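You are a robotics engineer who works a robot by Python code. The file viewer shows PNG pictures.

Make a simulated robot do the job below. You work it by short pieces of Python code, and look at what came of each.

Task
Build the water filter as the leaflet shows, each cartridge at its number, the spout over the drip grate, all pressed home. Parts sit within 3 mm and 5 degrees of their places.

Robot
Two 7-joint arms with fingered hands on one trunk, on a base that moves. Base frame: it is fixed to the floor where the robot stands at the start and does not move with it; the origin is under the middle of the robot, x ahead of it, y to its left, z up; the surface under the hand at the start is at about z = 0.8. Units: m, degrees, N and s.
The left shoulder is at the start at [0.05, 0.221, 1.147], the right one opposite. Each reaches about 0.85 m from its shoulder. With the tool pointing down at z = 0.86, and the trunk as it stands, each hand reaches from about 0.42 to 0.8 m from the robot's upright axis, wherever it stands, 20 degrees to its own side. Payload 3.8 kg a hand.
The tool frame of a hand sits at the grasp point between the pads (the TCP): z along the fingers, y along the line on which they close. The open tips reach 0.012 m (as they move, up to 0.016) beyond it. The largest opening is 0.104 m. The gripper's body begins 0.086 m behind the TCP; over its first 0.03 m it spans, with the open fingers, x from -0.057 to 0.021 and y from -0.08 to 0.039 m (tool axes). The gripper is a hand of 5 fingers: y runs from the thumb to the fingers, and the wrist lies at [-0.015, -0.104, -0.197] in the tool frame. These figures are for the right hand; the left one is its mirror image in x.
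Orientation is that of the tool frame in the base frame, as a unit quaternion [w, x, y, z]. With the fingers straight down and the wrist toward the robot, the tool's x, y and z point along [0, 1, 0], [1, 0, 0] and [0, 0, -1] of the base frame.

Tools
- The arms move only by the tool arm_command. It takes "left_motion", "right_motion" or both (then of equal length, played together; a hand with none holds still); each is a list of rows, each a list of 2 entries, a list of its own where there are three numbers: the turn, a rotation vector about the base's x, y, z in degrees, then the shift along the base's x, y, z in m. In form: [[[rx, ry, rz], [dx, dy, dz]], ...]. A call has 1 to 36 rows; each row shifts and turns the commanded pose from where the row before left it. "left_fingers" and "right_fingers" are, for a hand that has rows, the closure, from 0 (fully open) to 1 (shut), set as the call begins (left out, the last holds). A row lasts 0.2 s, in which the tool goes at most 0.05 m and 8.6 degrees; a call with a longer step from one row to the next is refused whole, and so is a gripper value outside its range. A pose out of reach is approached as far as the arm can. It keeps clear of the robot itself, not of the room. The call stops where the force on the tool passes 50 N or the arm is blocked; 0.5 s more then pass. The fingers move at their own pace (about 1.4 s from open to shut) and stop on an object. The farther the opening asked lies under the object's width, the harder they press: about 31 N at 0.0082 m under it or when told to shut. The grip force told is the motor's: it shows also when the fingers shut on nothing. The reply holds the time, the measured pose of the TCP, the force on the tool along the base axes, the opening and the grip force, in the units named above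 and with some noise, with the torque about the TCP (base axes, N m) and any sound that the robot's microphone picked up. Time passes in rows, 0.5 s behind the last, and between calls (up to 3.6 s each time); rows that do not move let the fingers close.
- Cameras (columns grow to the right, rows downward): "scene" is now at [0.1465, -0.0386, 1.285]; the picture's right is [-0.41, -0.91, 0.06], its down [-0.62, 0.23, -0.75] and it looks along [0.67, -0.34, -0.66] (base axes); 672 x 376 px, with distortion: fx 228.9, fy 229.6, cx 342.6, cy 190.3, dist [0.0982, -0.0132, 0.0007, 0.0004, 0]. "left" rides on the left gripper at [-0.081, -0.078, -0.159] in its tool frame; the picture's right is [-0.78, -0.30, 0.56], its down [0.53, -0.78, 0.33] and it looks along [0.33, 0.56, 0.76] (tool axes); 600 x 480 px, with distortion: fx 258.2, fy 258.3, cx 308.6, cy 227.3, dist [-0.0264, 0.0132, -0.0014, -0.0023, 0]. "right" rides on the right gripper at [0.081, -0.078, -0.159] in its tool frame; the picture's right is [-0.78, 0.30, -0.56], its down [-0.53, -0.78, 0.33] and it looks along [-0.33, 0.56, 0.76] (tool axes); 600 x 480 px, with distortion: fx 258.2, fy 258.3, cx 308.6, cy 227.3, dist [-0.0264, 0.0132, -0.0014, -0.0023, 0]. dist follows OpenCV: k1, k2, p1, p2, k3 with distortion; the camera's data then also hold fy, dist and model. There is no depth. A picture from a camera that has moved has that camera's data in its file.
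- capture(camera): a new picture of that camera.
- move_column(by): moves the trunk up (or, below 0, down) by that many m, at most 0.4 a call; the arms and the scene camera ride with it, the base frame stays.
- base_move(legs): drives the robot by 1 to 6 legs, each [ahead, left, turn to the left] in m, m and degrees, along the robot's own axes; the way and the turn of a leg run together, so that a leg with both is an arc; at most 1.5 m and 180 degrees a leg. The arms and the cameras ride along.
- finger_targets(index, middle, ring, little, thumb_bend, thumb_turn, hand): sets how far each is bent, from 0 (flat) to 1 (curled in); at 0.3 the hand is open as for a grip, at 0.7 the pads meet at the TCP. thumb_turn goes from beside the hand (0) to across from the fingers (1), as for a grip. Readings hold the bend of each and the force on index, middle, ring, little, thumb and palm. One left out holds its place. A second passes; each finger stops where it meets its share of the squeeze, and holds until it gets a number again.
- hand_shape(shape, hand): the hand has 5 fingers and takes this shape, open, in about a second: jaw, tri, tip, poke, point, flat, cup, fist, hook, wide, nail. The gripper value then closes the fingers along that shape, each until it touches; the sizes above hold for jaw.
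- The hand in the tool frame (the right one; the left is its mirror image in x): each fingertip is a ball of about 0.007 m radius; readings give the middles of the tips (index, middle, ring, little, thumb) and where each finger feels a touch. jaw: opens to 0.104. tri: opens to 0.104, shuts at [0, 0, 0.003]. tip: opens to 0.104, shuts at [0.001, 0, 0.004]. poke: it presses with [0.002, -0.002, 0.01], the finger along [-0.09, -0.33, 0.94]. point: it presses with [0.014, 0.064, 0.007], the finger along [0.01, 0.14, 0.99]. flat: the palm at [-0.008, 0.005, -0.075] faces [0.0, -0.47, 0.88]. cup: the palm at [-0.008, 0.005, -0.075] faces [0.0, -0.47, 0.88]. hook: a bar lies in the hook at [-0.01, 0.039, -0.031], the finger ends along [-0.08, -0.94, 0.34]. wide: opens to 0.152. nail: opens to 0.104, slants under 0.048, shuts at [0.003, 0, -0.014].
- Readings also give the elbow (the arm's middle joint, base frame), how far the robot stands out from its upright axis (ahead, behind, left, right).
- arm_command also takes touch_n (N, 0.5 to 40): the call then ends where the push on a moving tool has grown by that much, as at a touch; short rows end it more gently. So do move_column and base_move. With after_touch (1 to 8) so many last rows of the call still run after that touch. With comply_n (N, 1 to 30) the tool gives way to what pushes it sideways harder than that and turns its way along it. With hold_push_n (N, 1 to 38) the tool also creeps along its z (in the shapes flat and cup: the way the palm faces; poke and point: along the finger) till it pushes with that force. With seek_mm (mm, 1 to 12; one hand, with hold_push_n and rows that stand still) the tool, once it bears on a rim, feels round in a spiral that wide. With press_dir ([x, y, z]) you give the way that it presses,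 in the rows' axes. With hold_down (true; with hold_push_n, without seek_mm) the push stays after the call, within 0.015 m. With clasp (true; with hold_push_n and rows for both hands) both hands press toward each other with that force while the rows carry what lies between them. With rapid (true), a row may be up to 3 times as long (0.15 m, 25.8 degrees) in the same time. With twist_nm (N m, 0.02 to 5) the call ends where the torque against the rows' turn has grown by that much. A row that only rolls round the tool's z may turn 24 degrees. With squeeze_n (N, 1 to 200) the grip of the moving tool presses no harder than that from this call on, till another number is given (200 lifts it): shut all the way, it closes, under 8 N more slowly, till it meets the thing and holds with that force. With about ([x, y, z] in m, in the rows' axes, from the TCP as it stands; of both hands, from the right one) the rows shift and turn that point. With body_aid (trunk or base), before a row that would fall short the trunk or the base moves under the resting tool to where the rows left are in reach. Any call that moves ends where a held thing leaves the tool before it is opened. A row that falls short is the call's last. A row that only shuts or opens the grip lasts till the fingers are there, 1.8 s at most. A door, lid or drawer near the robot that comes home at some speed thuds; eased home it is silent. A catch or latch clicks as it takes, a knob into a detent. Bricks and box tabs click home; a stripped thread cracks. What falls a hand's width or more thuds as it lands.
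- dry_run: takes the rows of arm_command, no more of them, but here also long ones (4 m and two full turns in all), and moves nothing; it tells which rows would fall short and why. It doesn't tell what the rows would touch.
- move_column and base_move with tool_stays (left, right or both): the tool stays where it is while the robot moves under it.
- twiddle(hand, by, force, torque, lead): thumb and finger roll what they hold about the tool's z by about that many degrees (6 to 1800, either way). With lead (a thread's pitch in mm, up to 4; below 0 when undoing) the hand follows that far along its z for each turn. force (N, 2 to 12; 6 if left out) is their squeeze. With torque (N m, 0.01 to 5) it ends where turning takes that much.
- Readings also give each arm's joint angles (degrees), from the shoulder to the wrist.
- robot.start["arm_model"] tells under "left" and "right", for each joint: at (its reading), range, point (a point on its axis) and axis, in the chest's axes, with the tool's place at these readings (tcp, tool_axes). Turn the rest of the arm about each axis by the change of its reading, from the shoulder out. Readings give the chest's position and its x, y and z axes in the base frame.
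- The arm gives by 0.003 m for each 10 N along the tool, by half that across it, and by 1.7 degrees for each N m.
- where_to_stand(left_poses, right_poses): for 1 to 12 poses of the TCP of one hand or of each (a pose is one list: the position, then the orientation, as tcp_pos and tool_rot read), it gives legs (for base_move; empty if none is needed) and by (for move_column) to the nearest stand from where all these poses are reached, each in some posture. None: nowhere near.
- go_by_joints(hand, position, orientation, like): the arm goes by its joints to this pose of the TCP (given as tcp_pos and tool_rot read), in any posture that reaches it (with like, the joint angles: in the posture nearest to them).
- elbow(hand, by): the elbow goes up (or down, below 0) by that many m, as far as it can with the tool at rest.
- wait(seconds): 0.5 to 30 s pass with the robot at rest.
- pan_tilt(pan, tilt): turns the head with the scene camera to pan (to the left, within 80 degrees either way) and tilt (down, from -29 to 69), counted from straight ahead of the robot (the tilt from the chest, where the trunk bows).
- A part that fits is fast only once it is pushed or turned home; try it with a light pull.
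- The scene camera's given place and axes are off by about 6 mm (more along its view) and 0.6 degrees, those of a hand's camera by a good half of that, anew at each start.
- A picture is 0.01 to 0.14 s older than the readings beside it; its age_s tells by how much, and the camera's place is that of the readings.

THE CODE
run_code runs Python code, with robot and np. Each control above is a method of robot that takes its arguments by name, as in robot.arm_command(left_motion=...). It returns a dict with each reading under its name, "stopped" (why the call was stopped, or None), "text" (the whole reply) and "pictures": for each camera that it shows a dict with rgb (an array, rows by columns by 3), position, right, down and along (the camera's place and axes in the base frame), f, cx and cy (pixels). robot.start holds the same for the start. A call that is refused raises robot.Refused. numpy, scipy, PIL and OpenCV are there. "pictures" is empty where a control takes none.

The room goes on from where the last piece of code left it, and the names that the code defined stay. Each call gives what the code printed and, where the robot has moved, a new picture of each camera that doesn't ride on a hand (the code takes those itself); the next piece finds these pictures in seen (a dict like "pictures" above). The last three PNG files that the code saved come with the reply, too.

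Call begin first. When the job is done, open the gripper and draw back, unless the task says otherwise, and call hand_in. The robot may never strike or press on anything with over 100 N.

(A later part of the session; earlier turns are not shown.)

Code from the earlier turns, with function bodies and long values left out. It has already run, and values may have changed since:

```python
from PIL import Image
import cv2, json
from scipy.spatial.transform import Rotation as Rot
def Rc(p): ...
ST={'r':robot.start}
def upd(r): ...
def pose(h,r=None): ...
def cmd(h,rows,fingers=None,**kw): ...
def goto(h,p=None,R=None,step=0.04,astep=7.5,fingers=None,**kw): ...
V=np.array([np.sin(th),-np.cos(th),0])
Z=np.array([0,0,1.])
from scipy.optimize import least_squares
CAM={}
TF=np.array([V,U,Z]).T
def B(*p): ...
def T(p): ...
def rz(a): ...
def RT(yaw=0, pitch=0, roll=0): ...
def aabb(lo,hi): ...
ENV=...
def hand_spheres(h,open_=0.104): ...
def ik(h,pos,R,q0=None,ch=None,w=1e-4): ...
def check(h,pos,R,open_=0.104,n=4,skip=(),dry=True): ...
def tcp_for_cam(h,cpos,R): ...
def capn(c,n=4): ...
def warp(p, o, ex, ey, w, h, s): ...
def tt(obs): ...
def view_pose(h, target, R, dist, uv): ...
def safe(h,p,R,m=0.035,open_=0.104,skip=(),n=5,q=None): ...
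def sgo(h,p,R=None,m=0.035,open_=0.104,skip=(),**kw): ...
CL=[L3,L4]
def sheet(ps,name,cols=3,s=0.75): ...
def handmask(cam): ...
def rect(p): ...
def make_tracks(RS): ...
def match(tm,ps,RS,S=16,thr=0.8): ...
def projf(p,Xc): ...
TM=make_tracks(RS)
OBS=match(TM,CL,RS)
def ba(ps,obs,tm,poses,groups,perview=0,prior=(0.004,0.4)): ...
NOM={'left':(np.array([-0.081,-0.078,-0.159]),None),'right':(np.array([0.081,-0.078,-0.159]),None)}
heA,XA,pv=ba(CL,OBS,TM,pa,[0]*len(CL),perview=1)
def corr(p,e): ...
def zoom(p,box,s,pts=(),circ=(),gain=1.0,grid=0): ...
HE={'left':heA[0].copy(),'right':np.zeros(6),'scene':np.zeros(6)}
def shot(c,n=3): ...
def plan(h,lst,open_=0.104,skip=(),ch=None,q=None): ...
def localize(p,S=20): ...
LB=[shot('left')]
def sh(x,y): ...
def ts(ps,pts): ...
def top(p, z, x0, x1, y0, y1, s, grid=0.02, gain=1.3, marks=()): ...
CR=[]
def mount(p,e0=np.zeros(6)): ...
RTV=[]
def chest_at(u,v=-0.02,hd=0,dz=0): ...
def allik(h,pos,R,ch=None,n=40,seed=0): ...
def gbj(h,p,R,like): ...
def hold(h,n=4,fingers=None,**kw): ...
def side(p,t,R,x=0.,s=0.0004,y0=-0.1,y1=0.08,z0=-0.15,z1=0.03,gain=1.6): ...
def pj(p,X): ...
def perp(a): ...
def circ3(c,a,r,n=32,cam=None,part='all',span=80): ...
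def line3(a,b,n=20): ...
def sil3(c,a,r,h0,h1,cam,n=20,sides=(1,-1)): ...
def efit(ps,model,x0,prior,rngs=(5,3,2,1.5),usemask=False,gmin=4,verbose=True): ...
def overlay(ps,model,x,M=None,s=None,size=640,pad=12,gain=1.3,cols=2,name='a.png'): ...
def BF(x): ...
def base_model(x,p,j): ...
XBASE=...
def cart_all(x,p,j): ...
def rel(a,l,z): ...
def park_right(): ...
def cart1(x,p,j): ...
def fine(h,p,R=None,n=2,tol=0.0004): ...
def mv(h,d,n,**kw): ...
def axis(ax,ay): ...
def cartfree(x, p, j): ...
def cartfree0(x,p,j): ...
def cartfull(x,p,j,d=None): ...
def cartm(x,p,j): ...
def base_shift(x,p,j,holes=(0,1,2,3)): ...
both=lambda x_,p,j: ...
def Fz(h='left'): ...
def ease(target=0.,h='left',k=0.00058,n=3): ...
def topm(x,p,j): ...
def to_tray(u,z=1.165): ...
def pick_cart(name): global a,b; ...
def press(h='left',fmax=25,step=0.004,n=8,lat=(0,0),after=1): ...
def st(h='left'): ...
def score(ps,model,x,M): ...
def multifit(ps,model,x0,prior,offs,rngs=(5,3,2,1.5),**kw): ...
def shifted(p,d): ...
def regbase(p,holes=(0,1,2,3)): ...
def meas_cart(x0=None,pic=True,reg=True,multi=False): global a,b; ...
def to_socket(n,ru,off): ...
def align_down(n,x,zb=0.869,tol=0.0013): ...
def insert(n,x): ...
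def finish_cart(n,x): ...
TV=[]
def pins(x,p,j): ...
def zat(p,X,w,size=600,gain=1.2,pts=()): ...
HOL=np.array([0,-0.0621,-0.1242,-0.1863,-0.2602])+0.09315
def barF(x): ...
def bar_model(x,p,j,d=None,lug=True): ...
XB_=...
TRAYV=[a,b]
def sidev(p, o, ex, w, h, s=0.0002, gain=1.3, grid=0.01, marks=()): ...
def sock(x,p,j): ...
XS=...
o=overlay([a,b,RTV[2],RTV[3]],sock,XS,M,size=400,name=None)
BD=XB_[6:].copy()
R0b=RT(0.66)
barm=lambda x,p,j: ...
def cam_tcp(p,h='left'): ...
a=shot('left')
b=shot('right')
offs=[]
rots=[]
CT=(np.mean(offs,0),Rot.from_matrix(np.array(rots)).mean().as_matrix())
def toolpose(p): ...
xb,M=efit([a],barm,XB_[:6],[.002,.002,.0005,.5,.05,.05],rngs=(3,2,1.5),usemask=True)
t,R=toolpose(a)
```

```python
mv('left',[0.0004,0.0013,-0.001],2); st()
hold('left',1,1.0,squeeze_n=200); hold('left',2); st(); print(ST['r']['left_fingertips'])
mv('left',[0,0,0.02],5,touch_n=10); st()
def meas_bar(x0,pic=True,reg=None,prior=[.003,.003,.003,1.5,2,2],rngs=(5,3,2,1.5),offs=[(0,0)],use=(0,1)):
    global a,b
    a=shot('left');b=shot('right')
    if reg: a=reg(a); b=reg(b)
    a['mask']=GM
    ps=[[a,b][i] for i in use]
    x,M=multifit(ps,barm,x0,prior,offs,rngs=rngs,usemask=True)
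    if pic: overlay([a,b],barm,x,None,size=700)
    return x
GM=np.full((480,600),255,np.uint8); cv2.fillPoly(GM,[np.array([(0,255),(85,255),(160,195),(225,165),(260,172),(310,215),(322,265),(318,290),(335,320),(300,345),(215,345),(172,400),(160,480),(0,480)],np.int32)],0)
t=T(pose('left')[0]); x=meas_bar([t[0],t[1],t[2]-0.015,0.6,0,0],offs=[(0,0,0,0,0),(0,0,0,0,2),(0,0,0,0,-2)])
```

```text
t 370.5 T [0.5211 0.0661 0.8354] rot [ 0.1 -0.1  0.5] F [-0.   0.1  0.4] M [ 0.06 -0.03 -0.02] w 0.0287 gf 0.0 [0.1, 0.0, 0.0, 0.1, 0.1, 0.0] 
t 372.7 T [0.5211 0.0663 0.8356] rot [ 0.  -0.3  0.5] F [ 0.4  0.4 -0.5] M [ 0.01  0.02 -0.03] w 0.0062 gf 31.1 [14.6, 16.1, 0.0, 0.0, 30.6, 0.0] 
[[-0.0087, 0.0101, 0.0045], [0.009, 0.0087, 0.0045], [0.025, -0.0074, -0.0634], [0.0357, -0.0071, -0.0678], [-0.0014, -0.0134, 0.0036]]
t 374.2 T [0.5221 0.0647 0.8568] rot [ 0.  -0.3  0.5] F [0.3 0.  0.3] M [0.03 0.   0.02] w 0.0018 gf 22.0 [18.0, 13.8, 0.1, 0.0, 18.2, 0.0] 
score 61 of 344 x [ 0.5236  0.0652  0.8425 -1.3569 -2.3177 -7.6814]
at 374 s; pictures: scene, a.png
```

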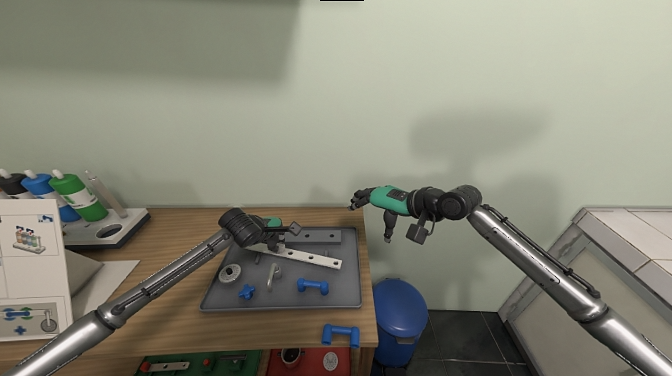

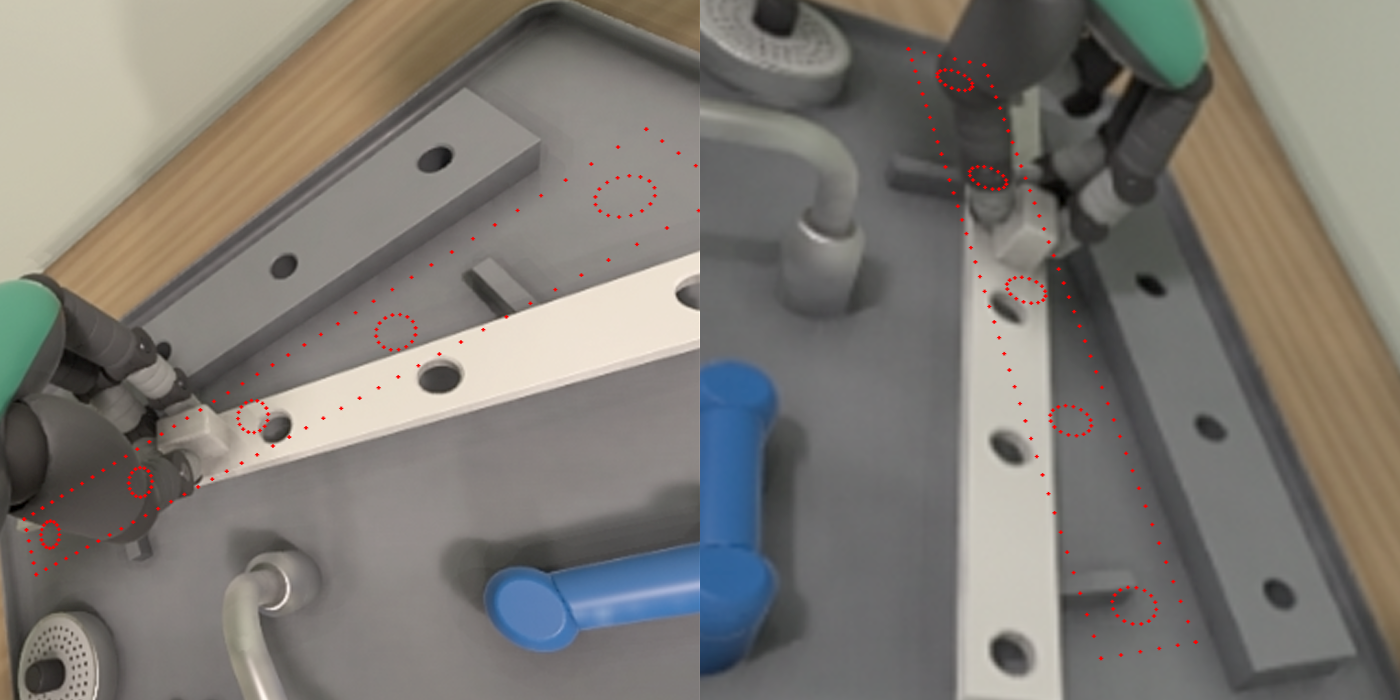

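```python
print(ST['r']['text'])
s=shot('scene')
sheet([a,b],'b.png',2,1.1)
Image.fromarray(zoom(s,(190,205,390,375),6,gain=1.2,grid=20)).save('a.png')
```

```text
time_s: 374.2
left_tcp_pos: [0.3974, -0.3447, 0.8568]
left_tool_rot: [0.002, 0.932, 0.362, 0.001]
left_contact_force: [0.2, -0.2, 0.3]
left_moment: [0.02, -0.02, 0.02]
left_gripper_width: 0.0018
left_finger_force: 22.0
left_shape: tri
left_bend: [0.63, 0.73, 1.0, 1.0, 0.68, 1.0]
left_finger forces: [18.0, 13.8, 0.1, 0.0, 18.2, 0.0]
left_fingertips: [[-0.0098, 0.0142, 0.0056], [0.0102, -0.0014, 0.0007], [0.0252, -0.0041, -0.0659], [0.0372, -0.0058, -0.0719], [0.0006, -0.0065, 0.0008]]
left_touch: [[-0.0085, 0.01, 0.0049], [0.0056, -0.0018, 0.0023], -, -, [-0.0001, -0.0015, 0.0016]]
left_joint angles: [35.1, 37.5, -45.9, 94.5, 23.4, -64.4, 43.2]
left_elbow: [0.2897, 0.069, 1.0559]
right_tcp_pos: [0.1945, -0.501, 0.981]
right_tool_rot: [0.121, 0.683, 0.709, 0.126]
right_contact_force: [-0.2, 0.9, 0.0]
right_moment: [-0.01, -0.03, 0.03]
right_gripper_width: 0.104
right_finger_force: 0.1
right_shape: jaw
right_bend: [0.3, 0.3, 0.3, 0.3, 0.3, 0.97]
right_finger forces: [0.0, 0.1, 0.0, 0.0, 0.0, 0.1]
right_fingertips: [[0.0058, 0.0583, 0.0029], [-0.0103, 0.0589, 0.0042], [-0.0283, 0.0598, -0.0008], [-0.043, 0.0566, -0.0193], [0.0003, -0.0581, 0.0013]]
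right_joint angles: [32.8, 37.7, -34.0, 104.6, 62.1, -50.9, -15.3]
right_elbow: [-0.2837, -0.4427, 1.055]
left joints allow a turn about the tool's z of: [110.0, -120.0]
trunk travel left (down, up): [-0.324, 0.133]
robot x, y, heading: [-0.1104, -0.0611, -47.4]
stands out: [0.603, 0.385, 0.462, 0.466]
chest position: [-0.1186, -0.0485, 1.2533]
chest axes: [[0.6735, -0.7377, -0.0482], [0.7385, 0.6742, 0.0], [0.0325, -0.0356, 0.9988]]
head pan, tilt: [0.1, 34.9]
at 374 s; pictures: b.png, a.png
```

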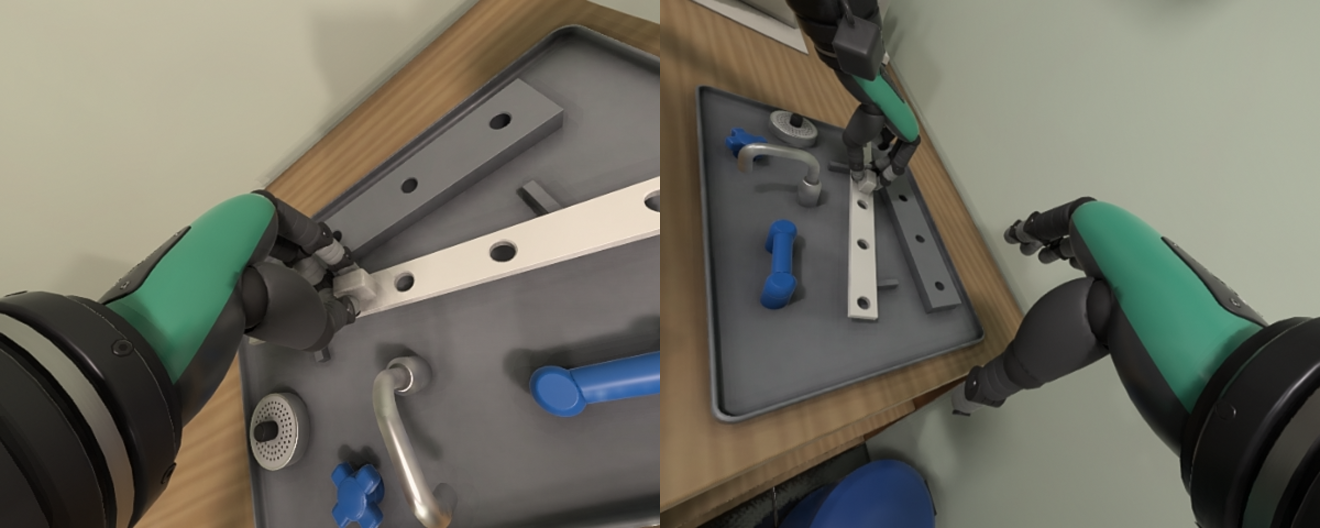

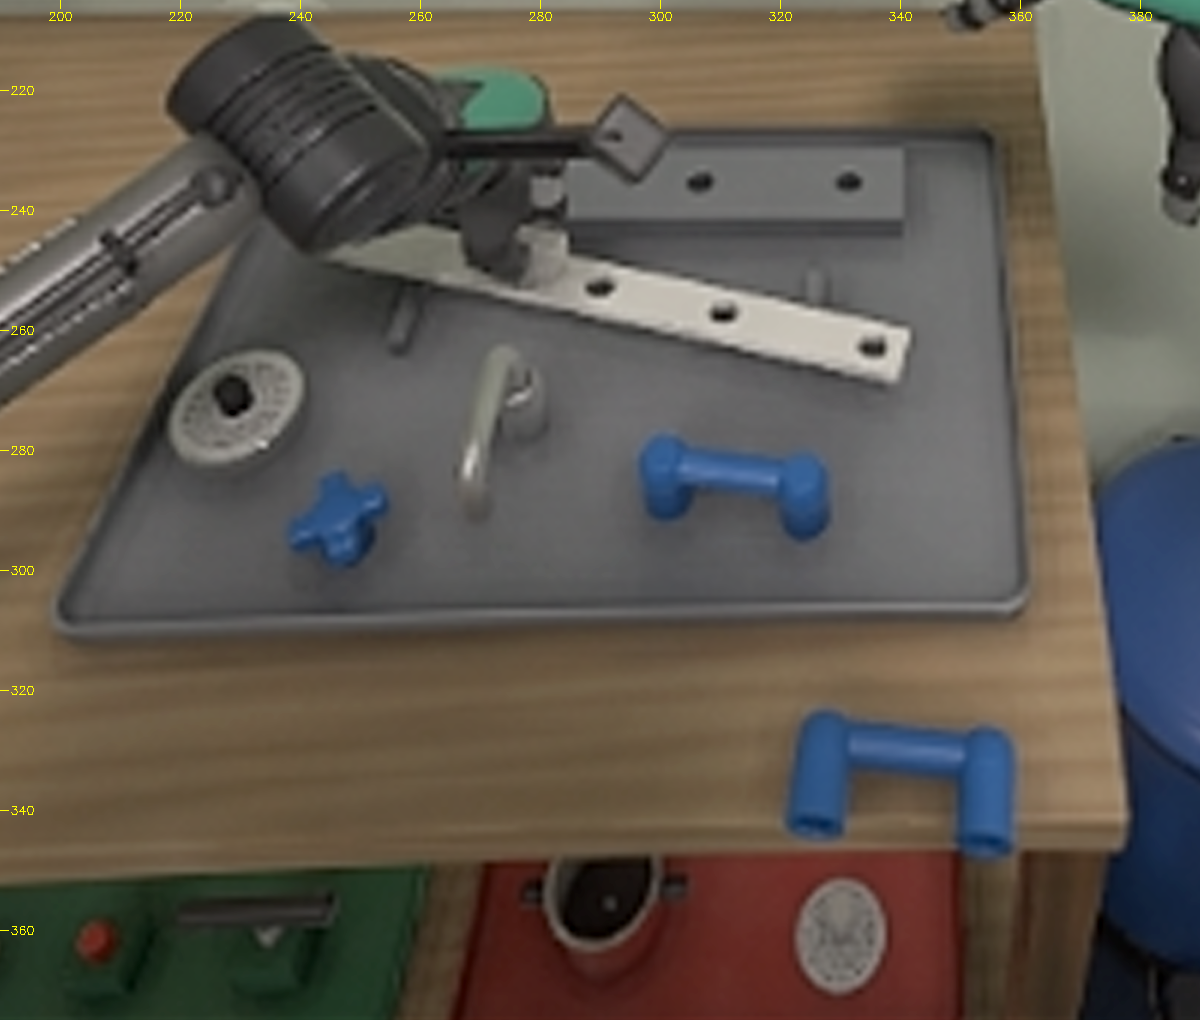

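```python
print(tt([(a,(404/1.1,281/1.1)),(b,(203/1.1,203/1.1))]),tt([(a,(503/1.1,251/1.1)),(b,(203/1.1,244/1.1))]),tt([(a,(657/1.1,201/1.1)),(b,(203/1.1,302/1.1))]))
x,M=multifit([a,b],barm,[0.523,0.06,0.842,-14,0,0],[.004,.004,.004,3,3,10],[(0,0,0,dy,0,dp) for dy in (-3,0,3) for dp in (-10,0,10)],rngs=(8,5,3,2,1.5),usemask=True)
overlay([a,b],lambda x,p,j:bar_model(x,p,j,BD,True),x,None,size=700);
```

```text
(array([0.5158, 0.0278, 0.8418]), [[-0.4, -1.2], [-0.7, -0.0]]) (array([ 0.5038, -0.0322,  0.8353]), [[-0.5, -1.2], [-0.7, 0.0]]) (array([ 0.4899, -0.1026,  0.8288]), [[0.1, 0.1], [0.1, -0.0]])
score 136 of 344 x [  0.5228   0.0595   0.8398 -11.9088   3.1504   2.5704]
at 374 s; pictures: a.png
```

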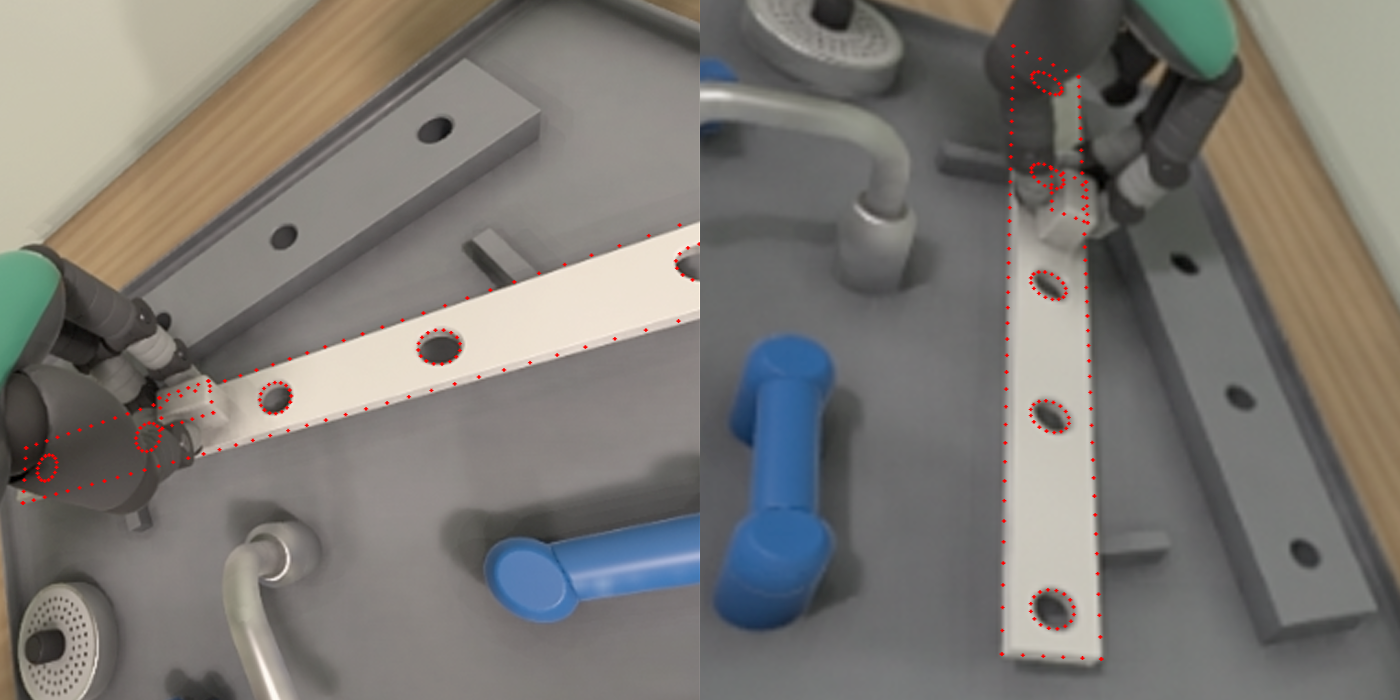

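```python
cmd('left',[[[0,0,1.5],[0,0,0]]]*8); st()
x=meas_bar([0.523,0.06,0.840,0.3,3,2.5],pic=False,prior=[.004,.004,.004,3,3,5])
mv('left',[0.522-x[0],0,-0.008],4,touch_n=4); st()
r=mv('left',[0,0,-0.012],6,touch_n=3); st()
x=meas_bar([0.522,0.06,0.823,0.3,0.5,2],prior=[.004,.004,.004,3,3,5])
```

```text
t 376.1 T [0.5219 0.0646 0.8543] rot [ 0.1 -0.1 12.4] F [ 0.6 -0.  -0.8] M [0.03 0.03 0.03] w 0.0007 gf 21.9 [20.0, 13.6, 0.0, 0.0, 19.4, 0.1] 
score 68 of 344 x [ 0.5219  0.0606  0.8393  0.2394  3.9031 11.2079]
t 377.4 T [0.5222 0.0654 0.8473] rot [ 0.  -0.3 12.4] F [-0.6 -0.1  0.4] M [ 0.02 -0.01 -0.01] w 0.0003 gf 21.8 [21.4, 15.2, 0.0, 0.0, 18.3, 0.0] 
STOPPED: stopped in row 6 (left hand): the force on the tool changed by as much as was asked; the commanded pose now lies on the row's line, as far along as the tool got
t 379.4 T [0.5215 0.0639 0.8374] rot [-0.1 -0.2 12.5] F [-0.4  0.3  0.3] M [0.   0.   0.04] w 0.0003 gf 26.4 [22.8, 9.0, 0.0, 0.0, 22.0, 0.1] 
score 97 of 344 x [ 0.5213  0.0582  0.8214 -2.6822 -0.824   2.9399]
at 379 s; pictures: scene, a.png
```

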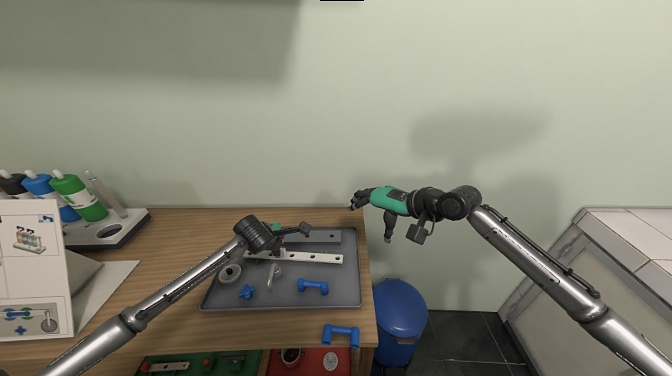

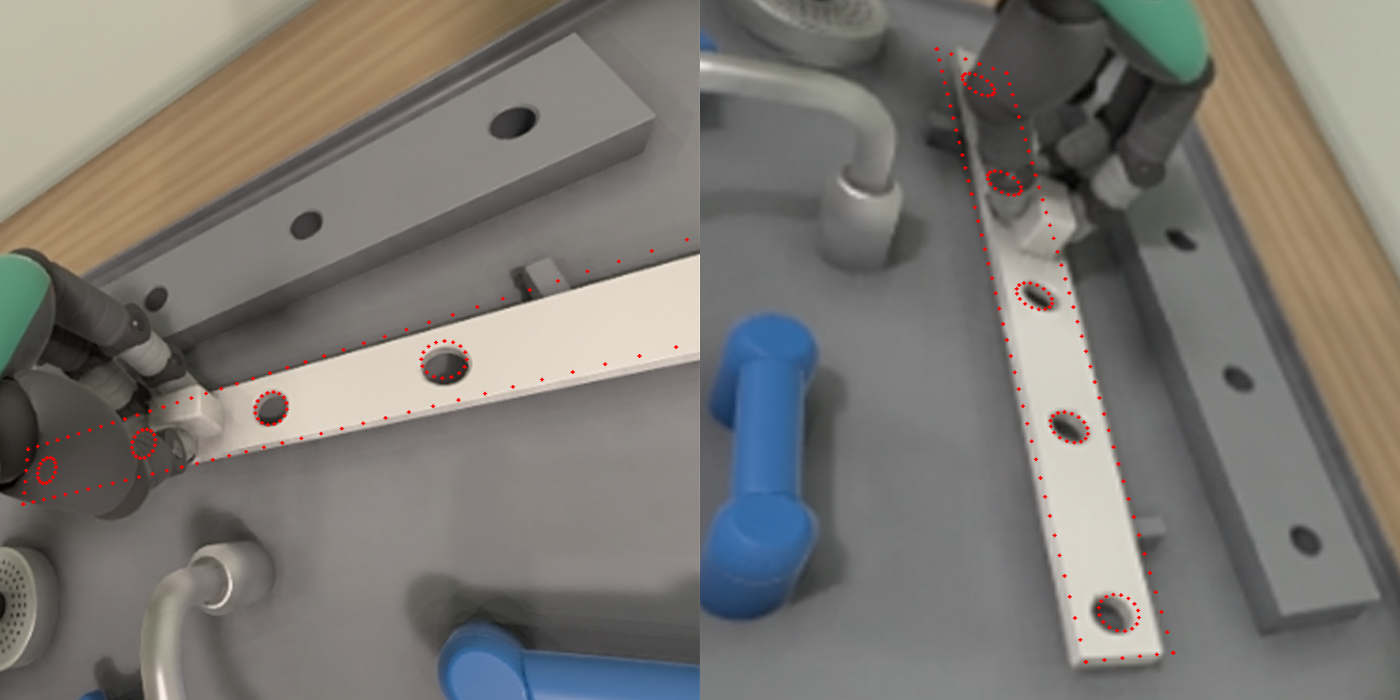

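```python
hold('left',3,1.0,squeeze_n=4); st()
hold('left',3,0.72); st()
mv('left',[0,0,0.06],4); st()
x=meas_bar([0.5213,0.058,0.821,-4,0,0],prior=[.004,.004,.002,3,.3,.3],offs=[(0,0,0,d) for d in (-2,0,2)])
```

```text
t 380.5 T [0.5219 0.0636 0.8373] rot [ 0.1 -0.3 12.4] F [1.  0.4 0.3] M [-0.02 -0.01  0.  ] w 0.0028 gf 3.0 [4.6, 1.9, 0.1, 0.0, 3.6, 0.1] 
t 382.4 T [0.5218 0.0637 0.8374] rot [ 0.1 -0.3 12.4] F [ 0.7 -0.4  0.2] M [-0.03 -0.    0.03] w 0.0286 gf 0.2 [0.1, 0.0, 0.0, 0.1, 0.1, 0.0] 
t 383.7 T [0.5224 0.064  0.8973] rot [ 0.1 -0.3 12.4] F [ 0.4 -0.1  0.6] M [ 0.01  0.04 -0.01] w 0.0287 gf 0.0 [0.1, 0.0, 0.0, 0.1, 0.0, 0.0] 
score 161 of 344 x [ 0.5215  0.0564  0.8226 -4.5241 -0.3422 -0.0552]
at 384 s; pictures: scene, a.png
```

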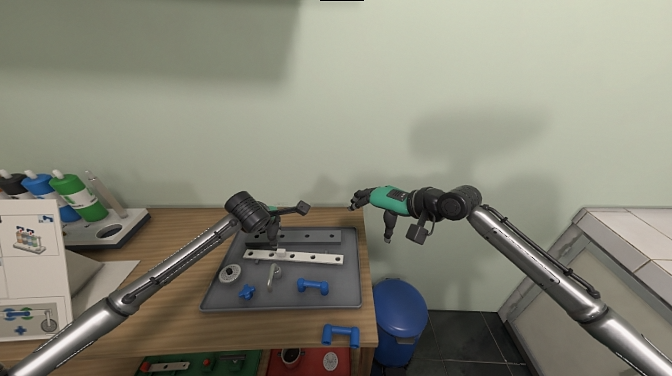

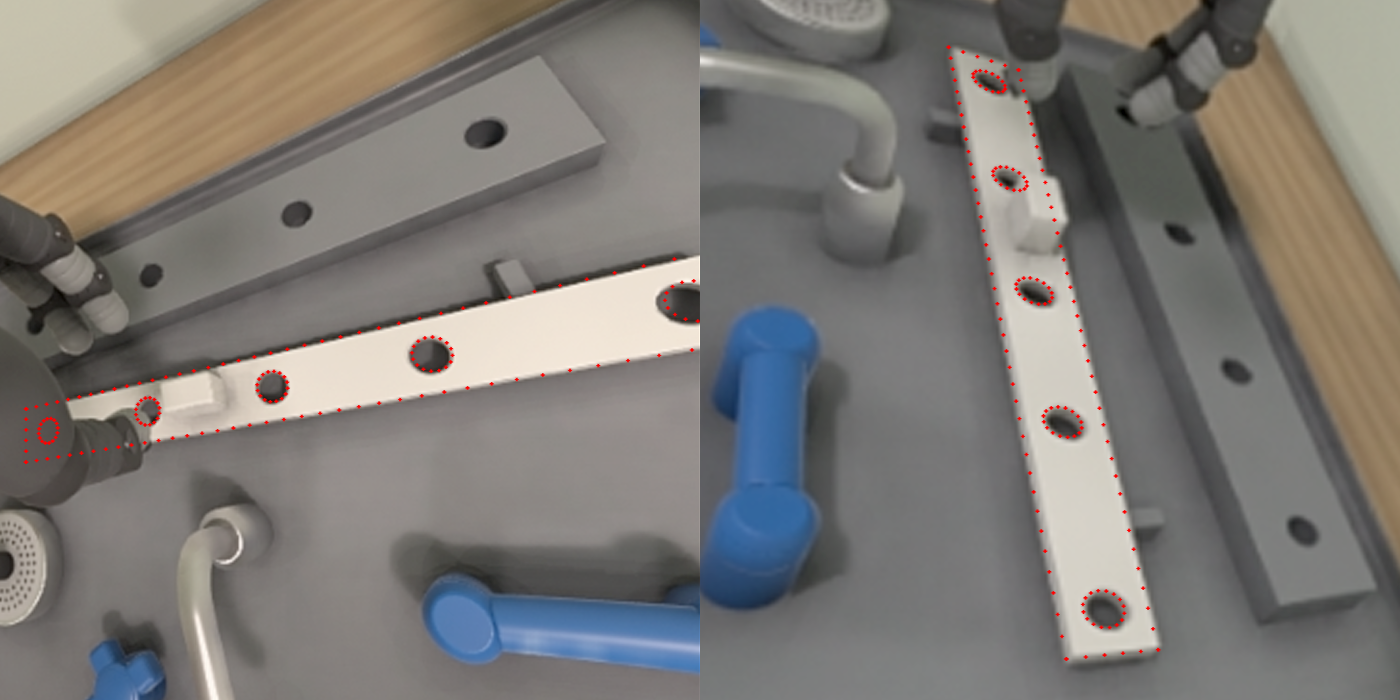

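```python
park_right()
sgo('right',rel(0.50,-0.25,1.10),RT(40,20))
ENV['bridge2']=aabb([0.30,-0.19,0.8],[0.36,-0.09,0.825]); ENV['tray']=aabb([0.38,-0.16,0.8],[0.63,0.22,0.845])
tg=B(0.54,0.02,0.82); CV=[]
sgo('left',B(0.52,0.06,0.96),RT(),open_=0.03,m=0.02)
for ang,d,uv in [((0,0,0),0.30,(430,260)),((35,0,0),0.31,(440,270)),((60,0,0),0.31,(420,270)),((30,25,0),0.32,(440,330)),((0,25,0),0.32,(430,330)),((-30,10,0),0.32,(400,200)),((-55,0,0),0.32,(400,200)),((-20,-20,0),0.31,(400,160)),((0,0,25),0.34,(460,260)),((10,0,-25),0.30,(380,240)),((15,-20,0),0.31,(430,160))]:
    R=RT(*ang); p=view_pose('left',tg,R,d,uv)
    if sgo('left',p,R,open_=0.03,m=0.03):
        upd(robot.wait(seconds=0.5)); CV.append(capn('left',3)); print(ang,T(p).round(3),ST['r']['left_joint angles'])
sheet(CV,'a.png',4,0.6)
```

```text
(0, 0, 0) [0.533 0.094 0.949] [41.4, 41.1, -40.1, 99.0, 33.0, -74.0, 37.2]
(35, 0, 0) [0.499 0.084 0.962] [40.3, 33.3, -41.0, 105.5, 13.8, -100.3, 70.3]
(60, 0, 0) [0.486 0.045 0.959] [57.6, 28.6, -62.4, 96.5, 24.1, -115.1, 105.7]
(30, 25, 0) [0.503 0.048 0.986] [61.3, 40.5, -78.5, 113.0, 3.0, -98.5, 93.9]
(0, 25, 0) [0.519 0.054 0.983] [62.5, 58.3, -79.6, 117.8, 7.8, -59.2, 80.6]
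(-30, 10, 0) [0.494 0.142 0.923] [78.9, 70.7, -98.5, 102.9, 72.3, -23.5, 9.7]
goto err [-0.0016  0.0022  0.0015] 0.2
(-55, 0, 0) [0.561 0.134 0.939] [80.2, 50.2, -89.8, 69.8, 112.6, -49.9, -47.5]
(-20, -20, 0) [0.511 0.144 0.94 ] [93.0, 50.6, -104.8, 82.7, 88.2, -58.8, 13.2]
(0, 0, 25) [0.536 0.038 1.017] [102.5, 31.6, -110.9, 96.3, 52.3, -78.9, 64.2]
NOT SAFE (0.022, 'spout', 'hand32', np.float64(1.0)) every row is in reach
(15, -20, 0) [0.457 0.132 0.942] [96.7, 58.0, -108.3, 101.8, 73.3, -66.6, 63.4]
at 409 s; pictures: scene, a.png
```

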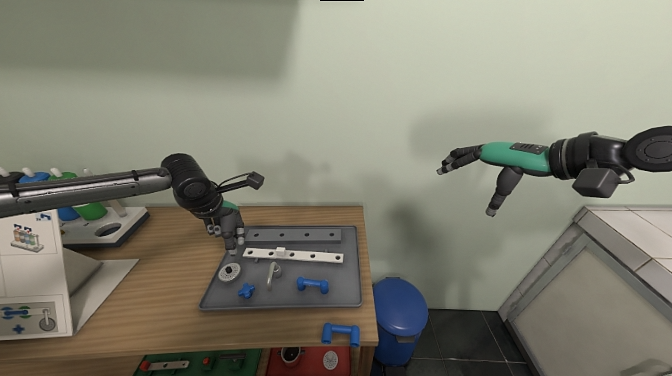

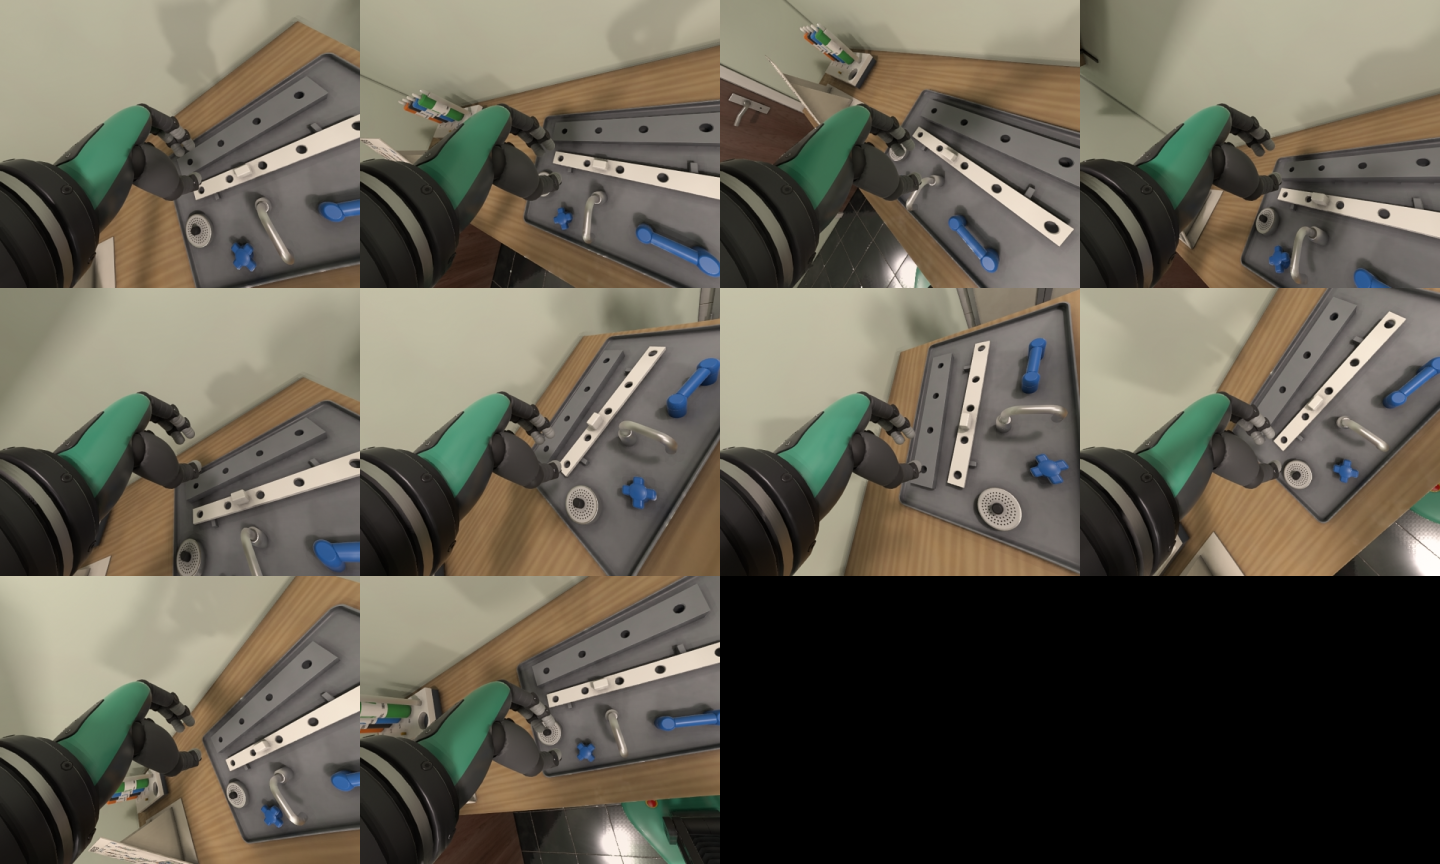

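```python
GMW=handmask('left')
def avgpose(p,w=0.5):
    t,R=pose('left',p['st']); c=w*np.array(p['position'])+(1-w)*(t+R@CT[0])
    Ra=Rot.from_matrix(np.array([Rc(p),R@CT[1]])).mean([w,1-w]).as_matrix(); return c,Ra
def withpose(p,c,R):
    q={k:v for k,v in p.items() if k!='_R'}; q['position']=c; q['right'],q['down'],q['along']=R.T; return q
def applye(c,R,e): return c+R@e[:3],R@Rot.from_rotvec(e[3:]).as_matrix()
def scene_pts(g,cam):
    # g: bar v,u,z,yaw, scale, rack v,u,z,yaw, hole r, rack hole r, hw
    Rb=TF@rz(g[3]); o=B(g[:3]); L=[circ3(o+Rb@np.array([0,h*g[4],0]),Z,g[9],16) for h in HOL]
    Rr=TF@rz(g[8]); o2=B(g[5:8]); L+=[circ3(o2+Rr@np.array([0,h*g[4],0]),Z,g[10],14) for h in (0.12,0.04,-0.04,-0.12)]
    return L
g0=np.array([0.5215,0.0564,0.8215,-4.5,1.0,0.5956,0.0323,0.824,0.66,0.0066,0.0062,0.0147])
EM=[]
for p in CV:
    q=withpose(p,*applye(*avgpose(p),HE['left'])); q['mask']=GMW
    def mdl(x,p_,j): 
        c=B(g0[:3]); Rx=Rot.from_rotvec(x[3:6]).as_matrix()
        return [((X-c)@Rx.T+c+B(x[:3])+(Z*x[6] if i>4 else 0),Tg) for i,(X,Tg) in enumerate(scene_pts(g0,p_))]
    x,M=efit([q],mdl,np.zeros(7),[.002]*3+[.005]*3+[.002],rngs=(4,3,2,1.5),usemask=True); EM.append(M[0])
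def full_ba(w):
    PV=[avgpose(p,w) for p in CL+CV]; n=len(TM); nv=len(PV)
    J=np.array([o[0] for o in OBS]);I=np.array([o[1] for o in OBS]);UV=np.array([o[2] for o in OBS]); Xc=XA.mean(0)
    def f(z):
        he=z[:6]; g=g0+z[6:18]; lf=z[18:25]; pv=z[25:].reshape(nv,6); out=[]
        X=(XA-Xc)@Rot.from_rotvec(lf[3:6]).as_matrix().T*(1+lf[6])+Xc+lf[:3]
        S=np.vstack([a_ for a_,_ in scene_pts(g,None)])
        for j,(c,R) in enumerate(PV):
            Rt=R@CT[1].T; tcp=c-Rt@CT[0]; dR=Rot.from_rotvec(pv[j,3:]).as_matrix()
            c2,R2=applye(tcp+pv[j,:3]+dR@(c-tcp),dR@R,he)
            if j<len(CL): k=J==j; out.append((projf(CL[j],(X[I[k]]-c2)@R2)-UV[k]).ravel()/0.2)
            else: e,nr,ok=EM[j-len(CL)]; out.append(((projf(CV[0],(S-c2)@R2)-e)*nr).sum(1)[ok]/0.6)
        return np.r_[np.concatenate(out),he[:3]/0.005,np.degrees(he[3:])/0.5,z[6:18]/np.array([.01,.01,.01,2,.02,.01,.01,.01,2,.001,.001,.001]),pv[:,:3].ravel()/0.0005,np.degrees(pv[:,3:]).ravel()/0.08]
    z0=np.zeros(25+6*nv); z0[:6]=HE['left']
    s=least_squares(f,z0,loss='soft_l1',x_scale=0.001,max_nfev=15); sd=np.sqrt(np.diag(np.linalg.inv(s.jac.T@s.jac))); pv=s.x[25:].reshape(nv,6)
    print('w',w,'cost',round(s.cost,1),'t',(s.x[:3]*1e3).round(2),'r',np.degrees(s.x[3:6]).round(3),'sd',(sd[:3]*1e3).round(2),np.degrees(sd[3:6]).round(2),'pv',(pv[:,:3].std()*1e3).round(2),np.degrees(pv[:,3:].std()).round(3)); print('   g',(g0+s.x[6:18]).round(4),'leaf',(s.x[18:21]*1e3).round(1),s.x[24].round(4))
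    return s.x
print('old',HE['left'][:3]*1e3,np.degrees(HE['left'][3:]))
ZZ={w:full_ba(w) for w in (1.0,0.5,0.001)}
```

```text
n 109 med px 0.34 x [ 0.0014  0.0016 -0.0015  0.0001 -0.0026  0.0008 -0.0016] sd [0.0001 0.0001 0.0004 0.004  0.0038 0.0012 0.0005]
n 117 med px 0.27 x [ 0.0004  0.0011 -0.0006  0.0014 -0.0024 -0.0005 -0.002 ] sd [0.0001 0.0001 0.0004 0.004  0.0039 0.0011 0.0005]
n 130 med px 0.3 x [-0.0011 -0.0007 -0.0006  0.0037 -0.0035  0.0042 -0.0026] sd [0.0001 0.0001 0.0003 0.004  0.0036 0.0008 0.0005]
n 102 med px 0.33 x [-0.0004  0.001   0.0014  0.0001 -0.0013  0.0026 -0.0035] sd [0.0002 0.0002 0.0005 0.0039 0.0037 0.0015 0.0005]
n 110 med px 0.4 x [-0.0002  0.0018 -0.0006 -0.0006 -0.0038  0.0018 -0.0032] sd [0.0002 0.0001 0.0004 0.0041 0.0037 0.0016 0.0005]
n 136 med px 0.23 x [ 0.0035  0.0018 -0.001  -0.0024 -0.0017  0.0012 -0.0024] sd [0.0002 0.0001 0.0003 0.0037 0.0034 0.0014 0.0004]
n 136 med px 0.23 x [ 0.0026  0.0017 -0.0005 -0.0013 -0.0002  0.0034 -0.0018] sd [0.0001 0.0001 0.0004 0.0039 0.0036 0.001  0.0005]
n 120 med px 0.29 x [ 0.0014  0.0022 -0.0002 -0.0006 -0.001   0.002  -0.0023] sd [0.0001 0.0001 0.0004 0.0041 0.0037 0.001  0.0005]
n 118 med px 0.25 x [ 0.0006  0.0013  0.0015  0.0005 -0.0006 -0.0003 -0.003 ] sd [0.0001 0.0002 0.0004 0.004  0.0037 0.0012 0.0005]
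n 121 med px 0.34 x [ 0.0008  0.0008 -0.0014  0.0014 -0.0039  0.0015 -0.002 ] sd [0.0001 0.0001 0.0003 0.004  0.0037 0.0011 0.0005]
old [-2.9372  6.3197 -2.2785] [ 0.0111  0.0673 -0.2127]
w 1.0 cost 123.6 t [-3.23  4.47 -2.04] r [ 0.008  0.344 -0.244] sd [0.61 0.55 0.69] [0.08 0.07 0.08] pv 0.5 0.045
   g [ 0.5236  0.056   0.8211 -4.4572  0.9995  0.5973  0.0313  0.8213  0.6203  0.0069  0.0069  0.0147] leaf [-0.8 -1.9  0.6] -0.0009
w 0.5 cost 113.4 t [-3.18  4.6  -2.15] r [-0.011  0.373 -0.237] sd [0.57 0.54 0.67] [0.08 0.07 0.08] pv 0.35 0.041
   g [ 0.5234  0.0561  0.8207 -4.4553  1.0008  0.5971  0.0313  0.8208  0.6193  0.0069  0.0069  0.0147] leaf [-1.4 -1.5  0.7] -0.0024
w 0.001 cost 126.3 t [-3.02  4.67 -2.13] r [-0.024  0.41  -0.225] sd [0.6  0.53 0.72] [0.09 0.07 0.08] pv 0.48 0.055
   g [ 0.5231  0.0561  0.8203 -4.4582  1.0016  0.597   0.0313  0.8204  0.6214  0.0069  0.0069  0.0147] leaf [-1.9 -1.5  0.5] -0.0033
at 409 s; pictures: none, as the robot has not moved
```

```python
z=ZZ[0.5]; HE['left']=z[:6].copy(); G=g0+z[6:18]; lf=z[18:25]; Xc=XA.mean(0)
XA=(XA-Xc)@Rot.from_rotvec(lf[3:6]).as_matrix().T*(1+lf[6])+Xc+lf[:3]
offs=[];rots=[]
for p in CR+[q['raw'] for q in RTV+[TV[3],TRAYV[1]]]:
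    t,R=pose('right',p['st']); offs.append(R.T@(p['position']-t)); rots.append(R.T@Rc(p))
CTS={'left':CT,'right':(np.mean(offs,0),Rot.from_matrix(np.array(rots)).mean().as_matrix())}; print(CTS['right'][0],np.std(offs,0))
def avgpose(p,w=0.5):
    h=p['cam']
    if h=='scene': return np.array(p['position']),Rc(p)
    t,R=pose(h,p['st']); c=w*np.array(p['position'])+(1-w)*(t+R@CTS[h][0])
    return c,Rot.from_matrix(np.array([Rc(p),R@CTS[h][1]])).mean([w,1-w]).as_matrix()
def recal(p):
    raw=p.get('raw',p); c,R=avgpose(raw); q=withpose(raw,*applye(c,R,HE[raw['cam']])); q['raw']=raw
    if raw['cam']!='scene':
        Rt=R@CTS[raw['cam']][1].T; q['tool']=(c-Rt@CTS[raw['cam']][0],Rt)
    return q
def shot(c,n=3): return recal(capn(c,n))
es=[mount(withpose(p,*avgpose(p)),HE['right']) for p in CR]; print('old',HE['right'][:3]*1e3,np.degrees(HE['right'][3:])); HE['right']=np.mean(es,0)
LB=[recal(p) for p in LB]; TV=[recal(p) for p in TV]; RTV=[recal(p) for p in RTV]; TRAYV=[recal(p) for p in TRAYV]; CV=[recal(p) for p in CV]
x0=np.r_[XBASE[:13],np.zeros(12)]
XBASE,M=efit(LB,base_model,x0,[.003,.003,.003,1,.001,.001,.003,.003,.002,.003,.003,.003,.003]+[0.0001]*12,rngs=(3,2,2,1.5,1.5),usemask=True)
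FB=BF(XBASE); SOCK={i+1:FB(0,-i*XBASE[4]) for i in range(4)}; RIS=FB(0,-0.26)
x0=np.r_[np.concatenate([T(SOCK[i])[:2] for i in (1,2,3,4)]),T(RIS)[:2],[0.996]*5,0.021,0.009,np.zeros(12)]
XP,M=efit(TV,pins,x0,[.002]*10+[.002]*5+[.001,.001]+[0.0003]*12,rngs=(3,3,2,1.5),usemask=True,verbose=False)
print((XP[:10]-x0[:10]).reshape(5,2)*1e3,XP[10:17],XP[17:].reshape(4,3)*1e3)
for p in TRAYV+RTV: efit([p],barm,XB_[:6],[.002,.002,.002,.5,.05,.05],rngs=(3,2,1.5),usemask=True)
```

```text
[ 0.0825 -0.0784 -0.158 ] [0.0004 0.0011 0.0006]
n 74 med 0.05 [ 0.2 -1.5  0.8] deg [-0.09  0.07  0.3 ]
n 80 med 0.05 [-0.2 -1.4  2. ] deg [-0.1 -0.   0.2]
n 77 med 0.05 [-0.9 -1.5  1.8] deg [-0.16  0.03  0.34]
old [-1.4049  0.1315  2.5538] [0.1709 0.096  0.2407]
n 656 med px 0.13 x [ 0.6602  0.8351  0.8446  0.6891  0.0619  0.0065 -0.2596 -0.0581  0.0278  0.041  -0.0958  0.0358 -0.295   0.0001  0.      0.0001  0.0001  0.0001
  0.      0.0003  0.      0.0001 -0.0005 -0.0001 -0.0002] sd [0.0001 0.0002 0.0003 0.0333 0.0001 0.     0.0002 0.0001 0.0001 0.0001 0.0001 0.0002 0.0002 0.0001 0.0001 0.0001 0.0001 0.0001 0.0001 0.0001 0.0001
 0.0001 0.0001 0.0001 0.0001]
[[ 0.2854  0.2573]
 [ 0.0399 -0.1509]
 [-1.7734  1.1359]
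 [-1.2094  0.701 ]
 [-0.4277  0.9034]] [0.9964 0.9962 0.998  0.9984 0.9978 0.021  0.0089] [[ 0.3081  0.0962  0.1214]
 [-0.0836 -0.1795  0.387 ]
 [-0.1287  0.1352 -0.2108]
 [-0.1652  0.0123 -0.1434]]
n 128 med px 0.2 x [ 0.523   0.0622  0.8199  0.7097 -0.0996 -0.0336] sd [0.0001 0.0001 0.0003 0.0445 0.0492 0.0498]
n 168 med px 0.13 x [ 0.5229  0.0632  0.821   0.5414 -0.103  -0.0317] sd [0.0002 0.0003 0.0004 0.0543 0.0482 0.0498]
n 130 med px 0.09 x [ 0.5214  0.0636  0.8228  0.5414 -0.1062 -0.03  ] sd [0.0002 0.0002 0.0005 0.0494 0.0495 0.0499]
n 141 med px 0.1 x [ 0.5219  0.063   0.8215  0.4719 -0.0994 -0.0292] sd [0.0002 0.0001 0.0006 0.0536 0.0498 0.0499]
n 165 med px 0.16 x [ 0.5234  0.0633  0.8199  0.5708 -0.0959 -0.0327] sd [0.0001 0.0001 0.0003 0.041  0.0489 0.0499]
n 166 med px 0.22 x [ 0.523   0.0641  0.8206  0.5244 -0.0791 -0.0173] sd [0.0003 0.0001 0.0003 0.0648 0.0483 0.0497]
at 409 s; pictures: none, as the robot has not moved
```

```python
BD=np.array([0.0068,0.0147,0.0158,0.0072,0.0118,0.020]); HOL=np.array([0,-0.062,-0.124,-0.186,-0.260])+0.093
PIN=[B(XP[2*i],XP[2*i+1],0.9965) for i in range(5)]
Rb0=RT(-4.46)
sgo('left',B(0.5234,0.056,0.93),Rb0,open_=0.03,m=0.02)
sgo('right',B(0.50,-0.19,0.98),RT(50,20),m=0.03)
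print(ST['r']['left_joint angles'],T(ST['r']['left_elbow']))
goto('left',B(0.5234,0.056,0.862),Rb0,step=0.015); st()
r=goto('left',B(0.5234,0.056,0.8365),Rb0,step=0.006,touch_n=4); st()
def in_tool(p,X): t,R=p['tool']; return R.T@(X-t)
def lug_check():
    global a,b
    a=shot('left');b=shot('right'); a['mask']=GM
    xb,M=efit([a],barm,[0.5234,0.0561,0.8207,-4.46,0,0],[.002,.002,.002,.5,.05,.05],rngs=(3,2,1.5),usemask=True)
    e=in_tool(a,B(xb[:3])); print('lug in tool by left cam',e.round(4),' by readings',in_tool(a,B(0.5234,0.0561,0.8207)).round(4),ST['r']['left_fingertips']); return e,xb
e,xb=lug_check()
F,Rb=barF(xb); cor=[F(i*BD[3],j*BD[4],BD[5]) for i in (1,-1) for j in (1,-1)]
t,R=a['tool']; tips=list(t+np.array(ST['r']['left_fingertips'])[[0,1,4]]@R.T)
sheet([zat(a,t,60,pts=cor+tips),zat(b,t,45,pts=cor+tips)],'a.png',2,1)
```

```text
[93.0, 49.4, -109.4, 101.3, 50.4, -50.0, 66.2] [0.2022 0.3032 1.2356]
t 413.0 T [0.524  0.057  0.8623] rot [-0.1 -0.1 -4.2] F [0.6 0.2 0. ] M [0.02 0.01 0.02] w 0.0287 gf 0.0 [0.0, 0.1, 0.0, 0.1, 0.0, 0.0] 
t 414.4 T [0.5239 0.0566 0.8354] rot [-0.  -0.1 -4.7] F [ 0.9 -0.1  0.4] M [-0.01 -0.04 -0.05] w 0.0287 gf 0.0 [0.0, 0.1, 0.1, 0.0, 0.0, 0.0] 
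n 102 med px 0.39 x [ 0.5228  0.0572  0.8204 -4.2285  0.015  -0.016 ] sd [0.0002 0.0001 0.0002 0.0609 0.0488 0.0498]
lug in tool by left cam [ 0.0004 -0.0007  0.0154]  by readings [-0.0006 -0.      0.0151] [[-0.0089, 0.0205, 0.0045], [0.0083, 0.0218, 0.0041], [0.0249, -0.0064, -0.0554], [0.0359, -0.0087, -0.061], [-0.0004, -0.0226, 0.0032]]
at 414 s; pictures: scene, a.png
```

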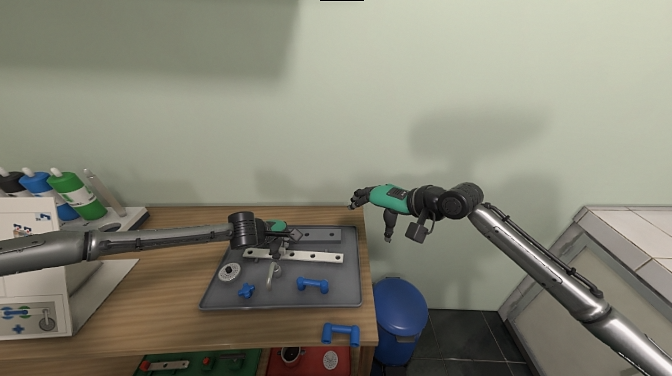

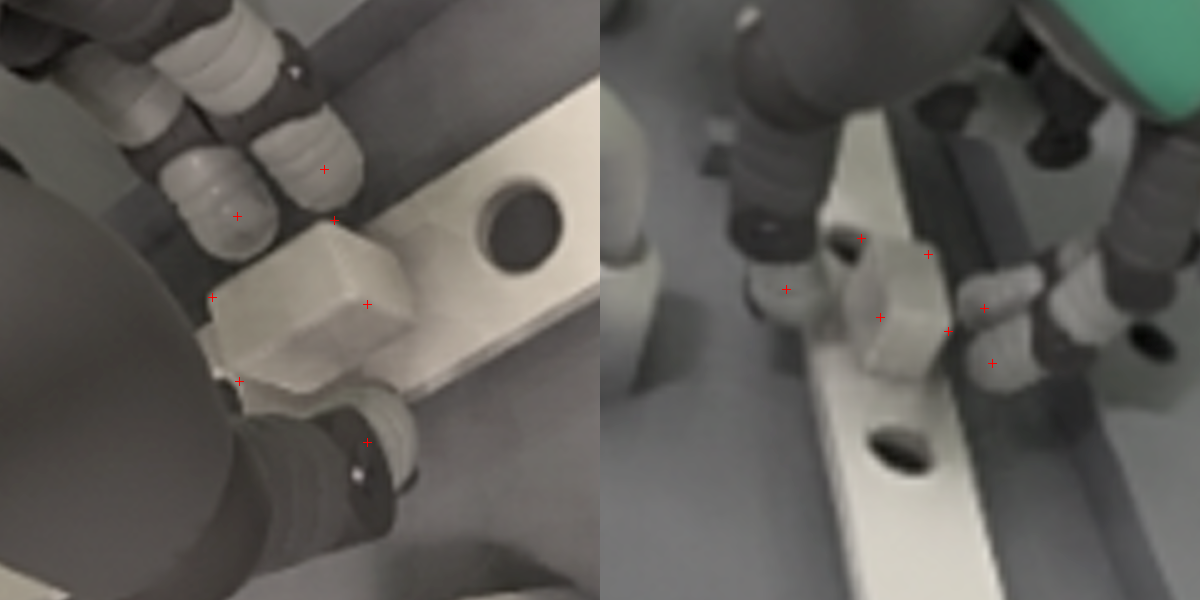

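```python
def touch(h='left'): print('  tips',ST['r'][h+'_fingertips'][:2],ST['r'][h+'_fingertips'][4],'touch',[l for l in ST['r']['text'].split('\n') if l.startswith(h+'_touch')])
hold('left',1,1.0,squeeze_n=6); hold('left',3); st(); touch()
hold('left',3,1.0,squeeze_n=11); st(); touch()
e,xb=lug_check()
F,Rb=barF(xb); t,R=a['tool']
sheet([zat(a,t,60),zat(b,t,45)],'a.png',2,1)
```

```text
t 416.8 T [0.5245 0.0551 0.8357] rot [-0.1 -0.2 -4.7] F [ 0.3 -1.   0. ] M [-0.01  0.01  0.05] w 0.0068 gf 6.0 [5.0, 2.4, 0.0, 0.0, 7.0, 0.0] 
  tips [[-0.0088, 0.0089, 0.0057], [0.01, 0.0103, 0.0039]] [0.0003, -0.0153, 0.0028] touch ['left_touch: [[-0.0089, 0.0045, 0.0058], [0.0093, 0.0049, 0.0036], -, -, [0.0, -0.0098, 0.0028]]']
t 417.5 T [0.5245 0.0554 0.8356] rot [ 0.  -0.3 -4.7] F [-0.4 -0.7  0.3] M [-0.02  0.02  0.02] w 0.0062 gf 11.0 [7.8, 4.2, 0.1, 0.0, 11.9, 0.0] 
  tips [[-0.0104, 0.0075, 0.0048], [0.01, 0.0103, 0.0039]] [0.0003, -0.0153, 0.0028] touch ['left_touch: [[-0.0102, 0.004, 0.0054], [0.0097, 0.0055, 0.0035], -, -, [-0.0004, -0.0096, 0.0028]]']
n 40 med px 0.33 x [ 0.5203  0.0568  0.8198 -2.9682 -0.0103  0.0005] sd [0.0002 0.0001 0.0003 0.0815 0.0495 0.0499]
lug in tool by left cam [ 0.0002 -0.0036  0.0163]  by readings [-0.0002 -0.0004  0.0155] [[-0.0104, 0.0075, 0.0048], [0.01, 0.0103, 0.0039], [0.0255, -0.0037, -0.0648], [0.0369, -0.0055, -0.0702], [0.0003, -0.0153, 0.0028]]
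at 418 s; pictures: scene, a.png
```

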